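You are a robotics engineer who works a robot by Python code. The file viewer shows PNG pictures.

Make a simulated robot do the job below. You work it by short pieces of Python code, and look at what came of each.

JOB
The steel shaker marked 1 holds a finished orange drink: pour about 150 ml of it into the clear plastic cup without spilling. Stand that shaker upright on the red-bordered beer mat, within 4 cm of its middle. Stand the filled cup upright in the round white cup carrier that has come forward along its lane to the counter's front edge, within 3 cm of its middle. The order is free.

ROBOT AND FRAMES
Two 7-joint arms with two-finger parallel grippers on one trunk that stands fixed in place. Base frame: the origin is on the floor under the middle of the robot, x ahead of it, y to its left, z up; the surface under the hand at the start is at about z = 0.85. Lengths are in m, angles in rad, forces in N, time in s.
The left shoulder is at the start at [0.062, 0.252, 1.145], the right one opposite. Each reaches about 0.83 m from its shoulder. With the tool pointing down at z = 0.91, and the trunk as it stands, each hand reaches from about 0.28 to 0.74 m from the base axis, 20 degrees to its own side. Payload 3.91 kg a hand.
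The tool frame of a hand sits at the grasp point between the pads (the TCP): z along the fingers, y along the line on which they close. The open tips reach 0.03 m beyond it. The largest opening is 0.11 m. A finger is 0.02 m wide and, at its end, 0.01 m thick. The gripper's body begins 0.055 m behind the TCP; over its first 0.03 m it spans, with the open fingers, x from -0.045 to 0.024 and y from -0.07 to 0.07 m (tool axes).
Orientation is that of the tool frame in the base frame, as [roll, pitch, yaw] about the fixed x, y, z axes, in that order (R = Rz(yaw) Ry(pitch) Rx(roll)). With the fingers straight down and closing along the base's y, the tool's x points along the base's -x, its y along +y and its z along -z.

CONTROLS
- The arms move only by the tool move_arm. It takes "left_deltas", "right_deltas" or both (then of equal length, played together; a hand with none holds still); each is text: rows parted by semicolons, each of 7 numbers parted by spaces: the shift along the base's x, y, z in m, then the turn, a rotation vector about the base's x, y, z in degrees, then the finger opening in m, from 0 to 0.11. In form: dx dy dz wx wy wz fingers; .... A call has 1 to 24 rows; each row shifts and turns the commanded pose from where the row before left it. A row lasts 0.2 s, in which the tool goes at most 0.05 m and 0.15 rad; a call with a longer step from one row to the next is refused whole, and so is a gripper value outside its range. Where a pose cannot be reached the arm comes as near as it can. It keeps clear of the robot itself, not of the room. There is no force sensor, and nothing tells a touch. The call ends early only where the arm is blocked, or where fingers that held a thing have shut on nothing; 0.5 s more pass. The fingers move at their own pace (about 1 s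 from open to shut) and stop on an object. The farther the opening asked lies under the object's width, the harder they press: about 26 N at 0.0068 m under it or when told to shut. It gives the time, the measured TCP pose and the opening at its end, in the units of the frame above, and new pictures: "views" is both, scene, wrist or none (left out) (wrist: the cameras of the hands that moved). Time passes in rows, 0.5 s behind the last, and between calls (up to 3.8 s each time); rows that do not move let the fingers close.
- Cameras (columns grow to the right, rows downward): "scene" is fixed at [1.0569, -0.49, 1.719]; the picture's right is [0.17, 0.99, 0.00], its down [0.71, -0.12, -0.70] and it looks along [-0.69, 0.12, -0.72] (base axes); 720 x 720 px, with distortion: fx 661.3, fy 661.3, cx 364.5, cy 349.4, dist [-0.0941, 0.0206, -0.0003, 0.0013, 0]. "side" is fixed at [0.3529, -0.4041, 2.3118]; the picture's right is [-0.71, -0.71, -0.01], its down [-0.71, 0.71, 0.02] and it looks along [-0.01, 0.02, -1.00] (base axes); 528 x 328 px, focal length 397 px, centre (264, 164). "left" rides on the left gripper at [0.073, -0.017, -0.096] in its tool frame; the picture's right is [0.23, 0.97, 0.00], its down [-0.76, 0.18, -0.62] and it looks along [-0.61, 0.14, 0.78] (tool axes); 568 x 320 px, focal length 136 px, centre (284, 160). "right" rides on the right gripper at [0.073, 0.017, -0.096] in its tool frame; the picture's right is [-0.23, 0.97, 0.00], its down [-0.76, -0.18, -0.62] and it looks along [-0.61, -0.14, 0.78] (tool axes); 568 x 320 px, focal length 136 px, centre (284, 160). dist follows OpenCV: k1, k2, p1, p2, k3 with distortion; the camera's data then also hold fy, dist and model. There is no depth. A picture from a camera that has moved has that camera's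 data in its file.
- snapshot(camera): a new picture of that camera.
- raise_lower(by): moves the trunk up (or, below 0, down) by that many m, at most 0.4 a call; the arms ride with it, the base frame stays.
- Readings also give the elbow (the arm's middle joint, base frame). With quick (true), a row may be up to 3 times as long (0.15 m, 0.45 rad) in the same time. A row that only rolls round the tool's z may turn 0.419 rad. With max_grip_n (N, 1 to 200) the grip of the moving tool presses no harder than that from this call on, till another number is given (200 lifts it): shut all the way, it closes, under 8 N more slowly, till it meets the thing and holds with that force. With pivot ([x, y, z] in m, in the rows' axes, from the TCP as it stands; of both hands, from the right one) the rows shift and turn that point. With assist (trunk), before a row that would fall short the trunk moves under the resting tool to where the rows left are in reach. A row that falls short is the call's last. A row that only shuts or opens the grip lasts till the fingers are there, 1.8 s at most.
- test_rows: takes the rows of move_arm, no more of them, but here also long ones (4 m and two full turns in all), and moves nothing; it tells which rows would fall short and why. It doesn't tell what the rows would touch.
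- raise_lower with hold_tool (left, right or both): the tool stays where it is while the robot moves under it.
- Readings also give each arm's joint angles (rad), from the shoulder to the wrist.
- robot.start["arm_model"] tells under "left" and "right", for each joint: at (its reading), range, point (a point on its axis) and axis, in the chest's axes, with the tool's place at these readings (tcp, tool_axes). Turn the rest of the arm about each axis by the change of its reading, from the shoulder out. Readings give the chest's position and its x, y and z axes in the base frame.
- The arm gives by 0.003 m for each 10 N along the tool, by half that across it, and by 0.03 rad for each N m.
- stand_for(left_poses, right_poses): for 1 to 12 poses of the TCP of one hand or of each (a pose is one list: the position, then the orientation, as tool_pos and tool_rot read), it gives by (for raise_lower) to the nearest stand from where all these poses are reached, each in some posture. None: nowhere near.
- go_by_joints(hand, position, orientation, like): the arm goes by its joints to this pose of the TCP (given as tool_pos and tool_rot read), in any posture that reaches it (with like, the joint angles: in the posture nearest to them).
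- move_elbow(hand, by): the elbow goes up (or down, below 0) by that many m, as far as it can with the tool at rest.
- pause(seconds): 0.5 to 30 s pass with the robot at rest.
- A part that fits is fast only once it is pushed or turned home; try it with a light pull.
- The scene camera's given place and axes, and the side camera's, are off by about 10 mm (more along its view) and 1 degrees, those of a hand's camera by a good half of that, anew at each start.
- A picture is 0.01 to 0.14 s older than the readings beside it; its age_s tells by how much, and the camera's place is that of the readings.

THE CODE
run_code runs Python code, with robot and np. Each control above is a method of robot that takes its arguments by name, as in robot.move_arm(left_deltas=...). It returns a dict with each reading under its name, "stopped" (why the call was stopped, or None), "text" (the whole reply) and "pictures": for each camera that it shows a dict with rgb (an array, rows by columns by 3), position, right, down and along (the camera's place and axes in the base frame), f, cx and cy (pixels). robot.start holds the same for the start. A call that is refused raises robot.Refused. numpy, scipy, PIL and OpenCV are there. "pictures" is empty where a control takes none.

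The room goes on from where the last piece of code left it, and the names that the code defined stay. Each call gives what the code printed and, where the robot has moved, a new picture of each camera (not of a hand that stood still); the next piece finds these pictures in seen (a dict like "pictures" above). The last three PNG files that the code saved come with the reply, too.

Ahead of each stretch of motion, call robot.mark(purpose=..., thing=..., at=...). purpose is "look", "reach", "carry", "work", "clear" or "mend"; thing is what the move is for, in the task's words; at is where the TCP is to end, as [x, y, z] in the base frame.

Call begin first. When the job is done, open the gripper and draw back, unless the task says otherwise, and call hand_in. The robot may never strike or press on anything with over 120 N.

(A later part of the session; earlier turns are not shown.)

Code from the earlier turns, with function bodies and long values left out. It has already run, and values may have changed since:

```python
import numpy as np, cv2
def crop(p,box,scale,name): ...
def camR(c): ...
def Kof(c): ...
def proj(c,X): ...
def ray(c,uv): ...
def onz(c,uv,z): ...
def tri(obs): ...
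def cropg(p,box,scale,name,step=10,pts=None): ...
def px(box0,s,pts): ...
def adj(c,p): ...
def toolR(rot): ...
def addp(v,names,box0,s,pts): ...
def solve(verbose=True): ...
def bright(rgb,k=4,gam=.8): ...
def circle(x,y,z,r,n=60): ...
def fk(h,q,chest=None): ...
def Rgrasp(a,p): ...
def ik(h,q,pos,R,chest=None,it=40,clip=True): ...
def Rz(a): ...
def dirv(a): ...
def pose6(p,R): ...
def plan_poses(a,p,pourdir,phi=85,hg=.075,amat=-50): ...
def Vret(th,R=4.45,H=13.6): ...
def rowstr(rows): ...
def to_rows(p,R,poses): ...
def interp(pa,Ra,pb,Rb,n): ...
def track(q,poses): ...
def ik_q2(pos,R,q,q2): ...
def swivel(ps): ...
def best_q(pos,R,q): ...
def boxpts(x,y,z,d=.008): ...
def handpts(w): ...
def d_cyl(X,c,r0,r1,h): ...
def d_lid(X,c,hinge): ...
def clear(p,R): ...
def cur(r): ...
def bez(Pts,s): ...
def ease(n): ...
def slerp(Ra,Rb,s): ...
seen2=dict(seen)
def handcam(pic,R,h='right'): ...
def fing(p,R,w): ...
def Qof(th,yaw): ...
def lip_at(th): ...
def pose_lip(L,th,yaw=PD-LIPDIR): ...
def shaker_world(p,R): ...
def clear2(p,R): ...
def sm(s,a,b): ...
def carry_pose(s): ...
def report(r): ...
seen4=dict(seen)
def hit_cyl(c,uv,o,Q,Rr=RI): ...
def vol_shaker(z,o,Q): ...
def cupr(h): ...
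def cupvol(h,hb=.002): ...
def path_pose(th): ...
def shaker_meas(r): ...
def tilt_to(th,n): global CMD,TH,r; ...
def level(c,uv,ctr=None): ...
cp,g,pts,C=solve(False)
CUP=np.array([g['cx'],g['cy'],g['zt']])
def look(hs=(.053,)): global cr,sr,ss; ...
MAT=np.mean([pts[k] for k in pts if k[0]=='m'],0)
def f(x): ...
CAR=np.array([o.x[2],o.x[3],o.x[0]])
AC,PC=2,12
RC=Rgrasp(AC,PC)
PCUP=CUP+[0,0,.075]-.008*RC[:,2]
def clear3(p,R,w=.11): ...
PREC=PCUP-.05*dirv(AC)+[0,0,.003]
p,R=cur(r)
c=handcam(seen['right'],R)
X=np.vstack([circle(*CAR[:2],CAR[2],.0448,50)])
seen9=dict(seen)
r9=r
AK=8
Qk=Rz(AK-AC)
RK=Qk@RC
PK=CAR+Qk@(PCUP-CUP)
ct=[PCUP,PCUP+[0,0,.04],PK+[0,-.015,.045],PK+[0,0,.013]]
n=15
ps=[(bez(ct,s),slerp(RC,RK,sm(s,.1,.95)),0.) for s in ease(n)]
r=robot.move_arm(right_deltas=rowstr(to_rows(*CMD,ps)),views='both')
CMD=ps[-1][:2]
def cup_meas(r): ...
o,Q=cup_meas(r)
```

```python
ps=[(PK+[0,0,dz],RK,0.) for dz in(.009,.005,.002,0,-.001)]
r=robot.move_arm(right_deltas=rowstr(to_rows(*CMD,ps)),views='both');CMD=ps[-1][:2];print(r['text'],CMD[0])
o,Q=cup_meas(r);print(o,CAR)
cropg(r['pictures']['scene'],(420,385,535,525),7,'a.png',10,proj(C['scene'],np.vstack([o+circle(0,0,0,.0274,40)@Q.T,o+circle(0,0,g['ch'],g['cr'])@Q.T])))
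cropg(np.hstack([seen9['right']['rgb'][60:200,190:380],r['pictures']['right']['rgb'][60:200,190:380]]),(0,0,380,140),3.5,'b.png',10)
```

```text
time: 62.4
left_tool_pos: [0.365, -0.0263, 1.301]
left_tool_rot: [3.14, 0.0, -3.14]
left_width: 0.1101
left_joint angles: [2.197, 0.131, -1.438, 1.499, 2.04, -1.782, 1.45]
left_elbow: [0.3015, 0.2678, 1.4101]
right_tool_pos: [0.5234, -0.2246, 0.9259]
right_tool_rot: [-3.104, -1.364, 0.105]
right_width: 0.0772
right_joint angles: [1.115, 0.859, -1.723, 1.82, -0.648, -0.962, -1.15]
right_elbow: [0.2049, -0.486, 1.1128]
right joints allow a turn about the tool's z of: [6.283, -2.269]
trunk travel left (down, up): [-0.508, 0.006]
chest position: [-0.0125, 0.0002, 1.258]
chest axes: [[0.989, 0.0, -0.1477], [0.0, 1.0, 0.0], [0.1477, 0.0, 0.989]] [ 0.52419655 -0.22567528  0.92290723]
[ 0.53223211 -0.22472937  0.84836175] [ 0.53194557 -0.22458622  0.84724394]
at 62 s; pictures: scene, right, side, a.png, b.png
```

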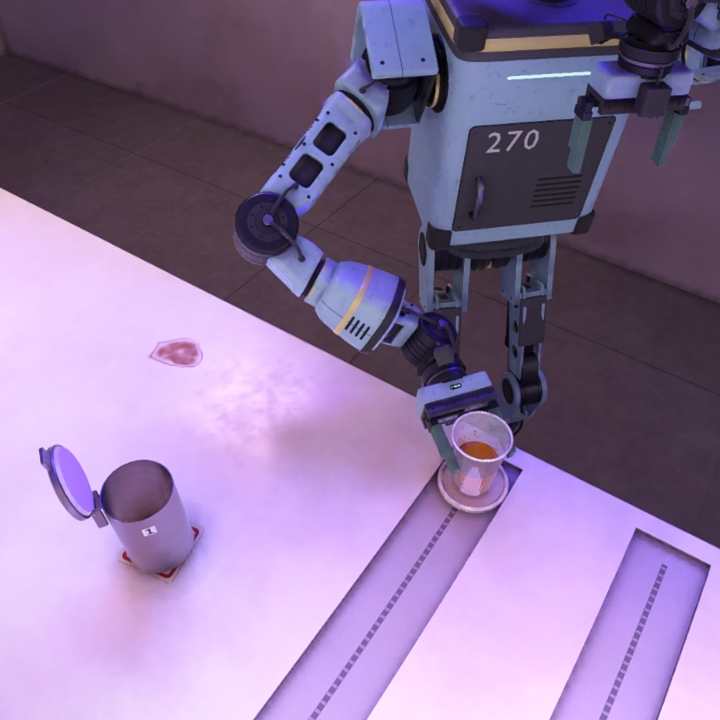

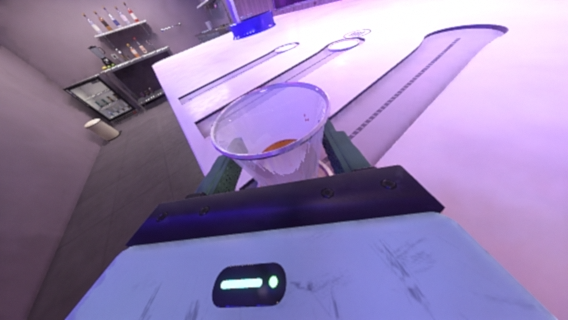

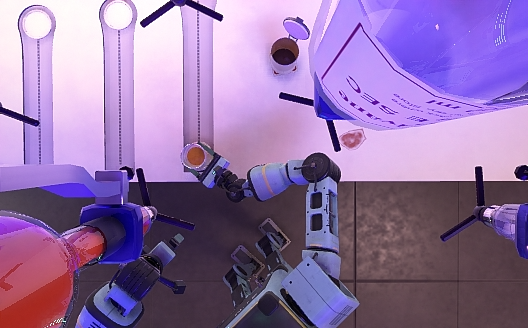

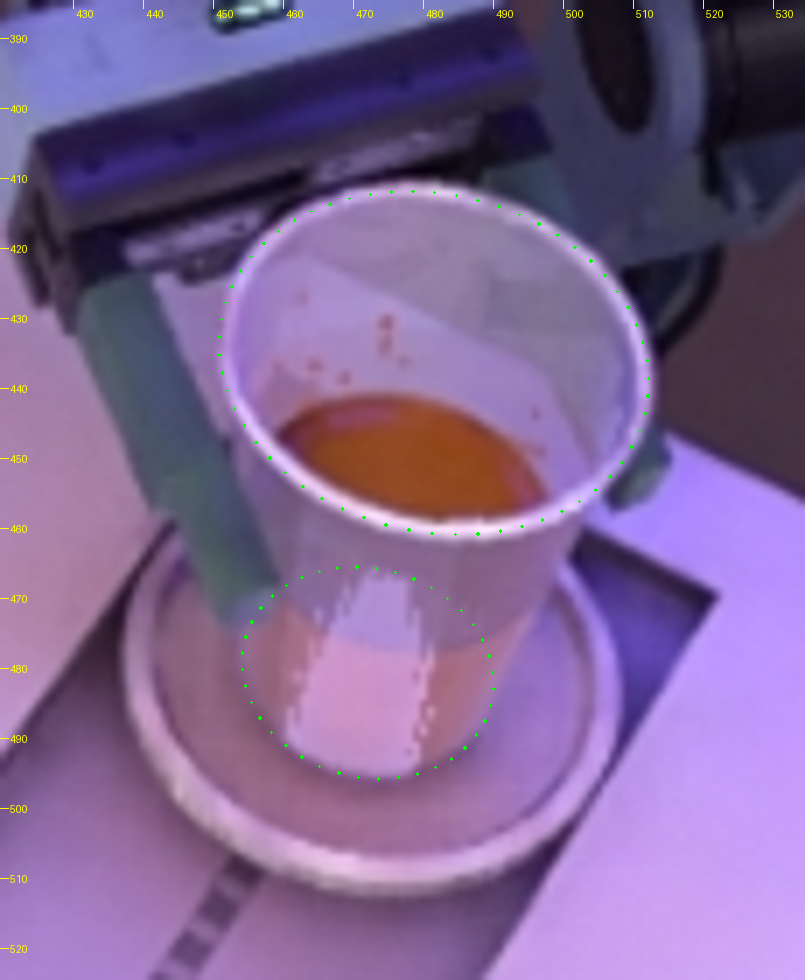

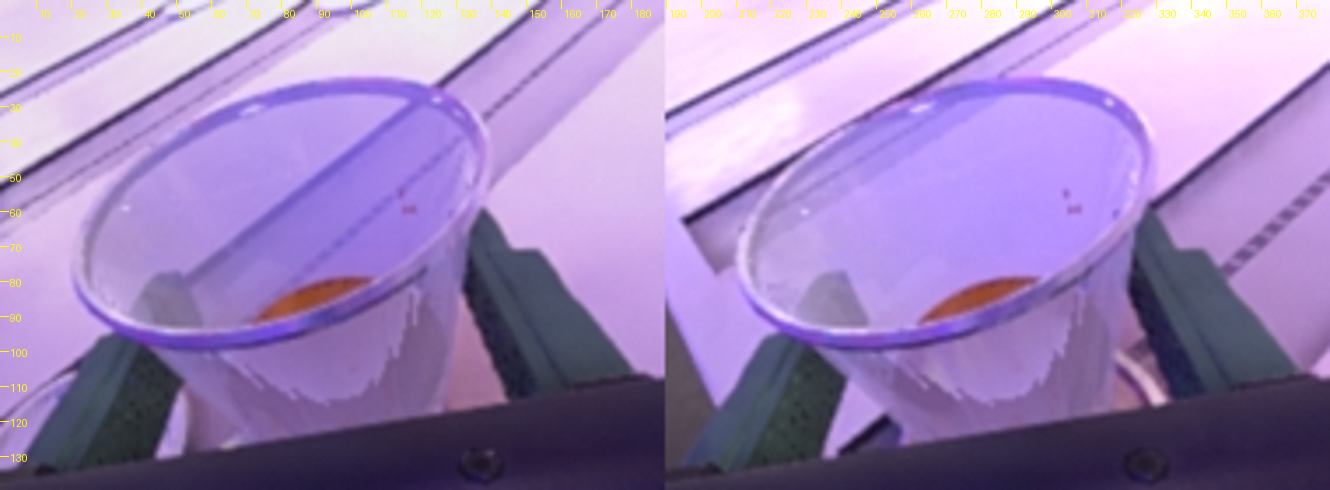

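```python
END=PK-.13*dirv(AK)+[0,0,.035]
ct=[CMD[0],CMD[0]-.07*dirv(AK),END]
ps=[(CMD[0],RK,.11)]+[(bez(ct,s),RK,.11) for s in ease(7)]
rows=rowstr(to_rows(*CMD,ps));t=robot.test_rows(right_deltas=rows)['text'];print(t);assert t.startswith('every')
robot.mark(purpose='clear',thing='filled cup in the carrier',at=[float(v) for v in END])
r=robot.move_arm(right_deltas=rows);CMD=ps[-1][:2];print(r['text'])
```

```text
every row is in reach
time: 64.8
left_tool_pos: [0.365, -0.0263, 1.3011]
left_tool_rot: [3.14, 0.0, -3.14]
left_width: 0.1101
left_joint angles: [2.197, 0.131, -1.438, 1.499, 2.04, -1.782, 1.45]
left_elbow: [0.3006, 0.2654, 1.4125]
right_tool_pos: [0.3917, -0.2431, 0.9584]
right_tool_rot: [-3.107, -1.361, 0.106]
right_width: 0.11
right_joint angles: [1.028, 1.103, -1.817, 2.264, -0.773, -1.189, -1.218]
right_elbow: [0.14, -0.5361, 1.1343]
right joints allow a turn about the tool's z of: [6.283, -2.094]
trunk travel left (down, up): [-0.508, 0.006]
chest position: [-0.0127, 0.0002, 1.2581]
chest axes: [[0.9892, 0.0, -0.1469], [0.0, 1.0, 0.0], [0.1469, 0.0, 0.9892]]
at 65 s; pictures: scene, right, side
```

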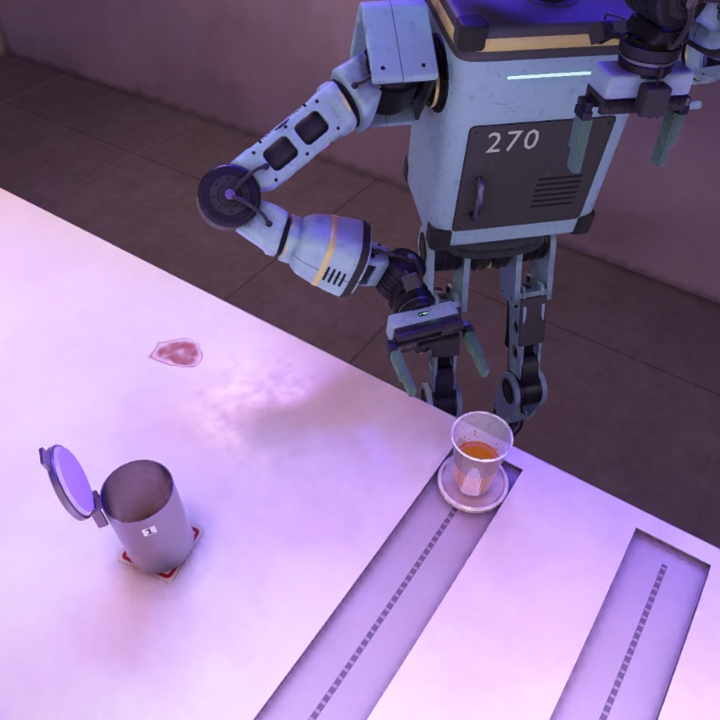

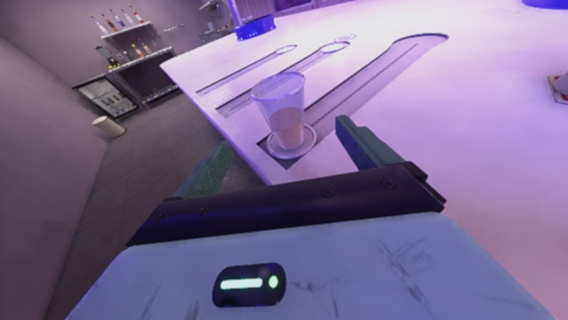

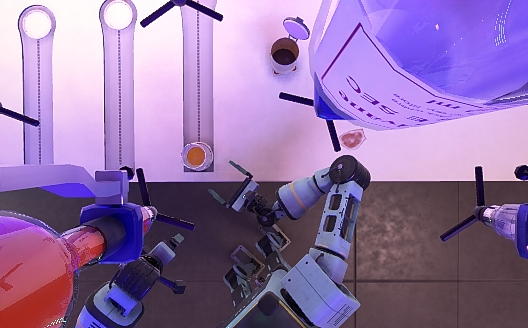

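```python
ss=robot.snapshot(camera='scene')['pictures']['scene'];z=.8484
cropg(ss,(420,395,535,525),7,'a.png',10,proj(C['scene'],np.vstack([circle(*CAR[:2],z,.0274,40),circle(*CAR[:2],z+g['ch'],g['cr']),circle(*CAR[:2],z+.0535,cupr(.0535),40)])))
cropg(ss,(30,430,220,595),5.5,'b.png',10,proj(C['scene'],np.vstack([circle(*MAT[:2],.853+h,.047) for h in(0,.139)]+[pts[k] for k in pts if k[0]=='m'])))
cropg(ss,(180,320,540,620),3.2,'c.png',0)
```

```text
at 65 s; pictures: a.png, b.png, c.png
```

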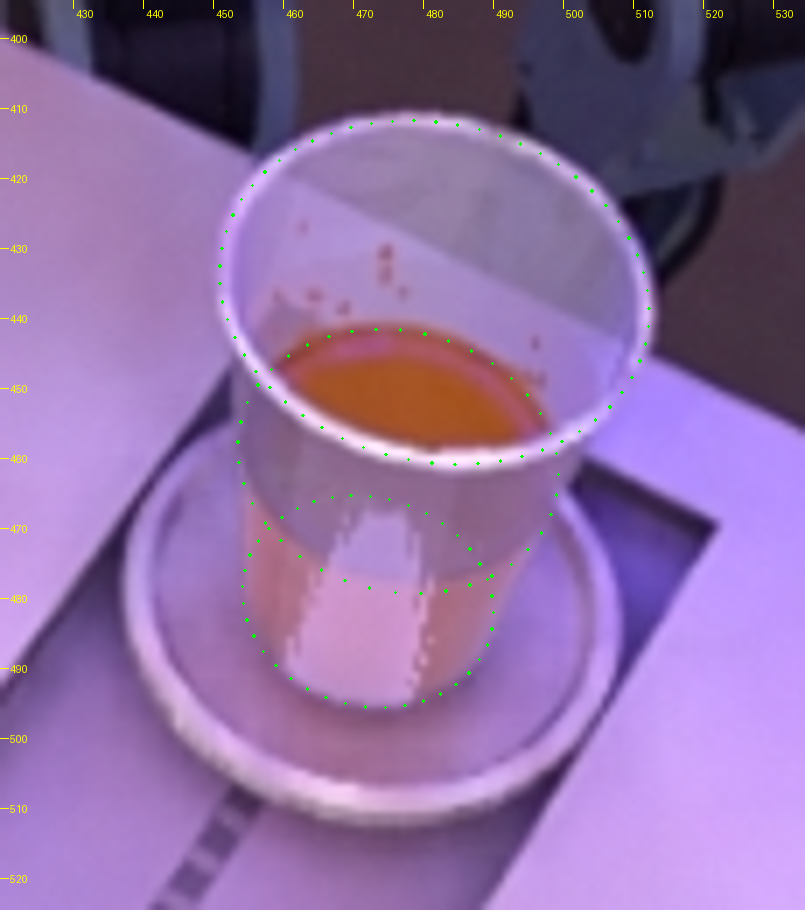

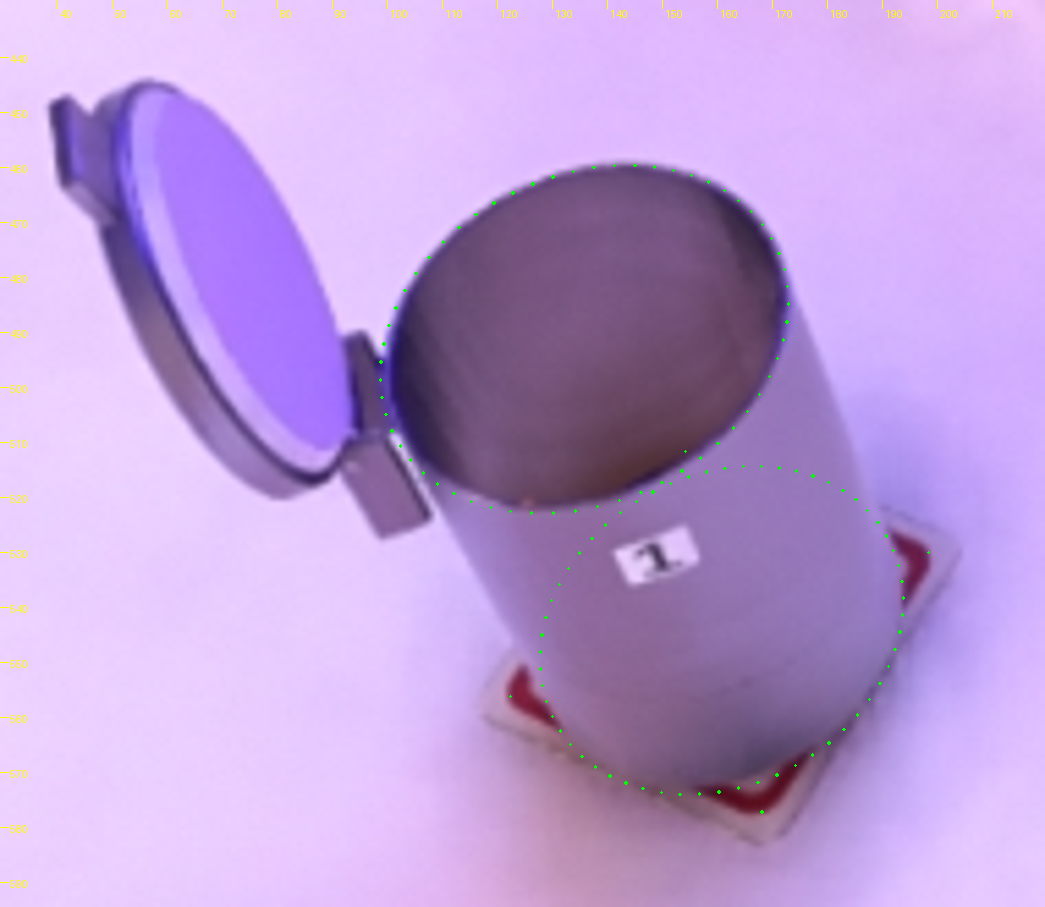

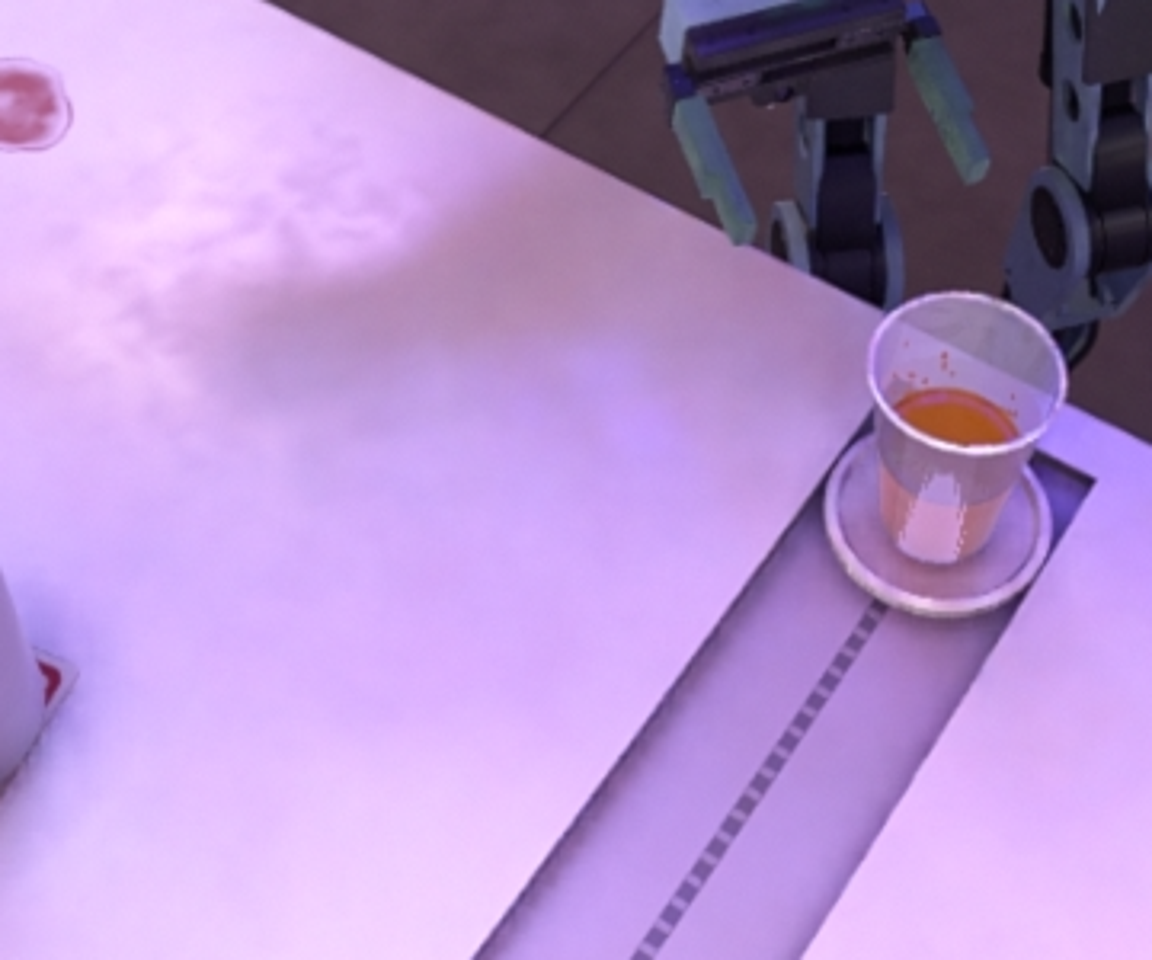

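Request:
hand_in()

```text
Handed in.
```

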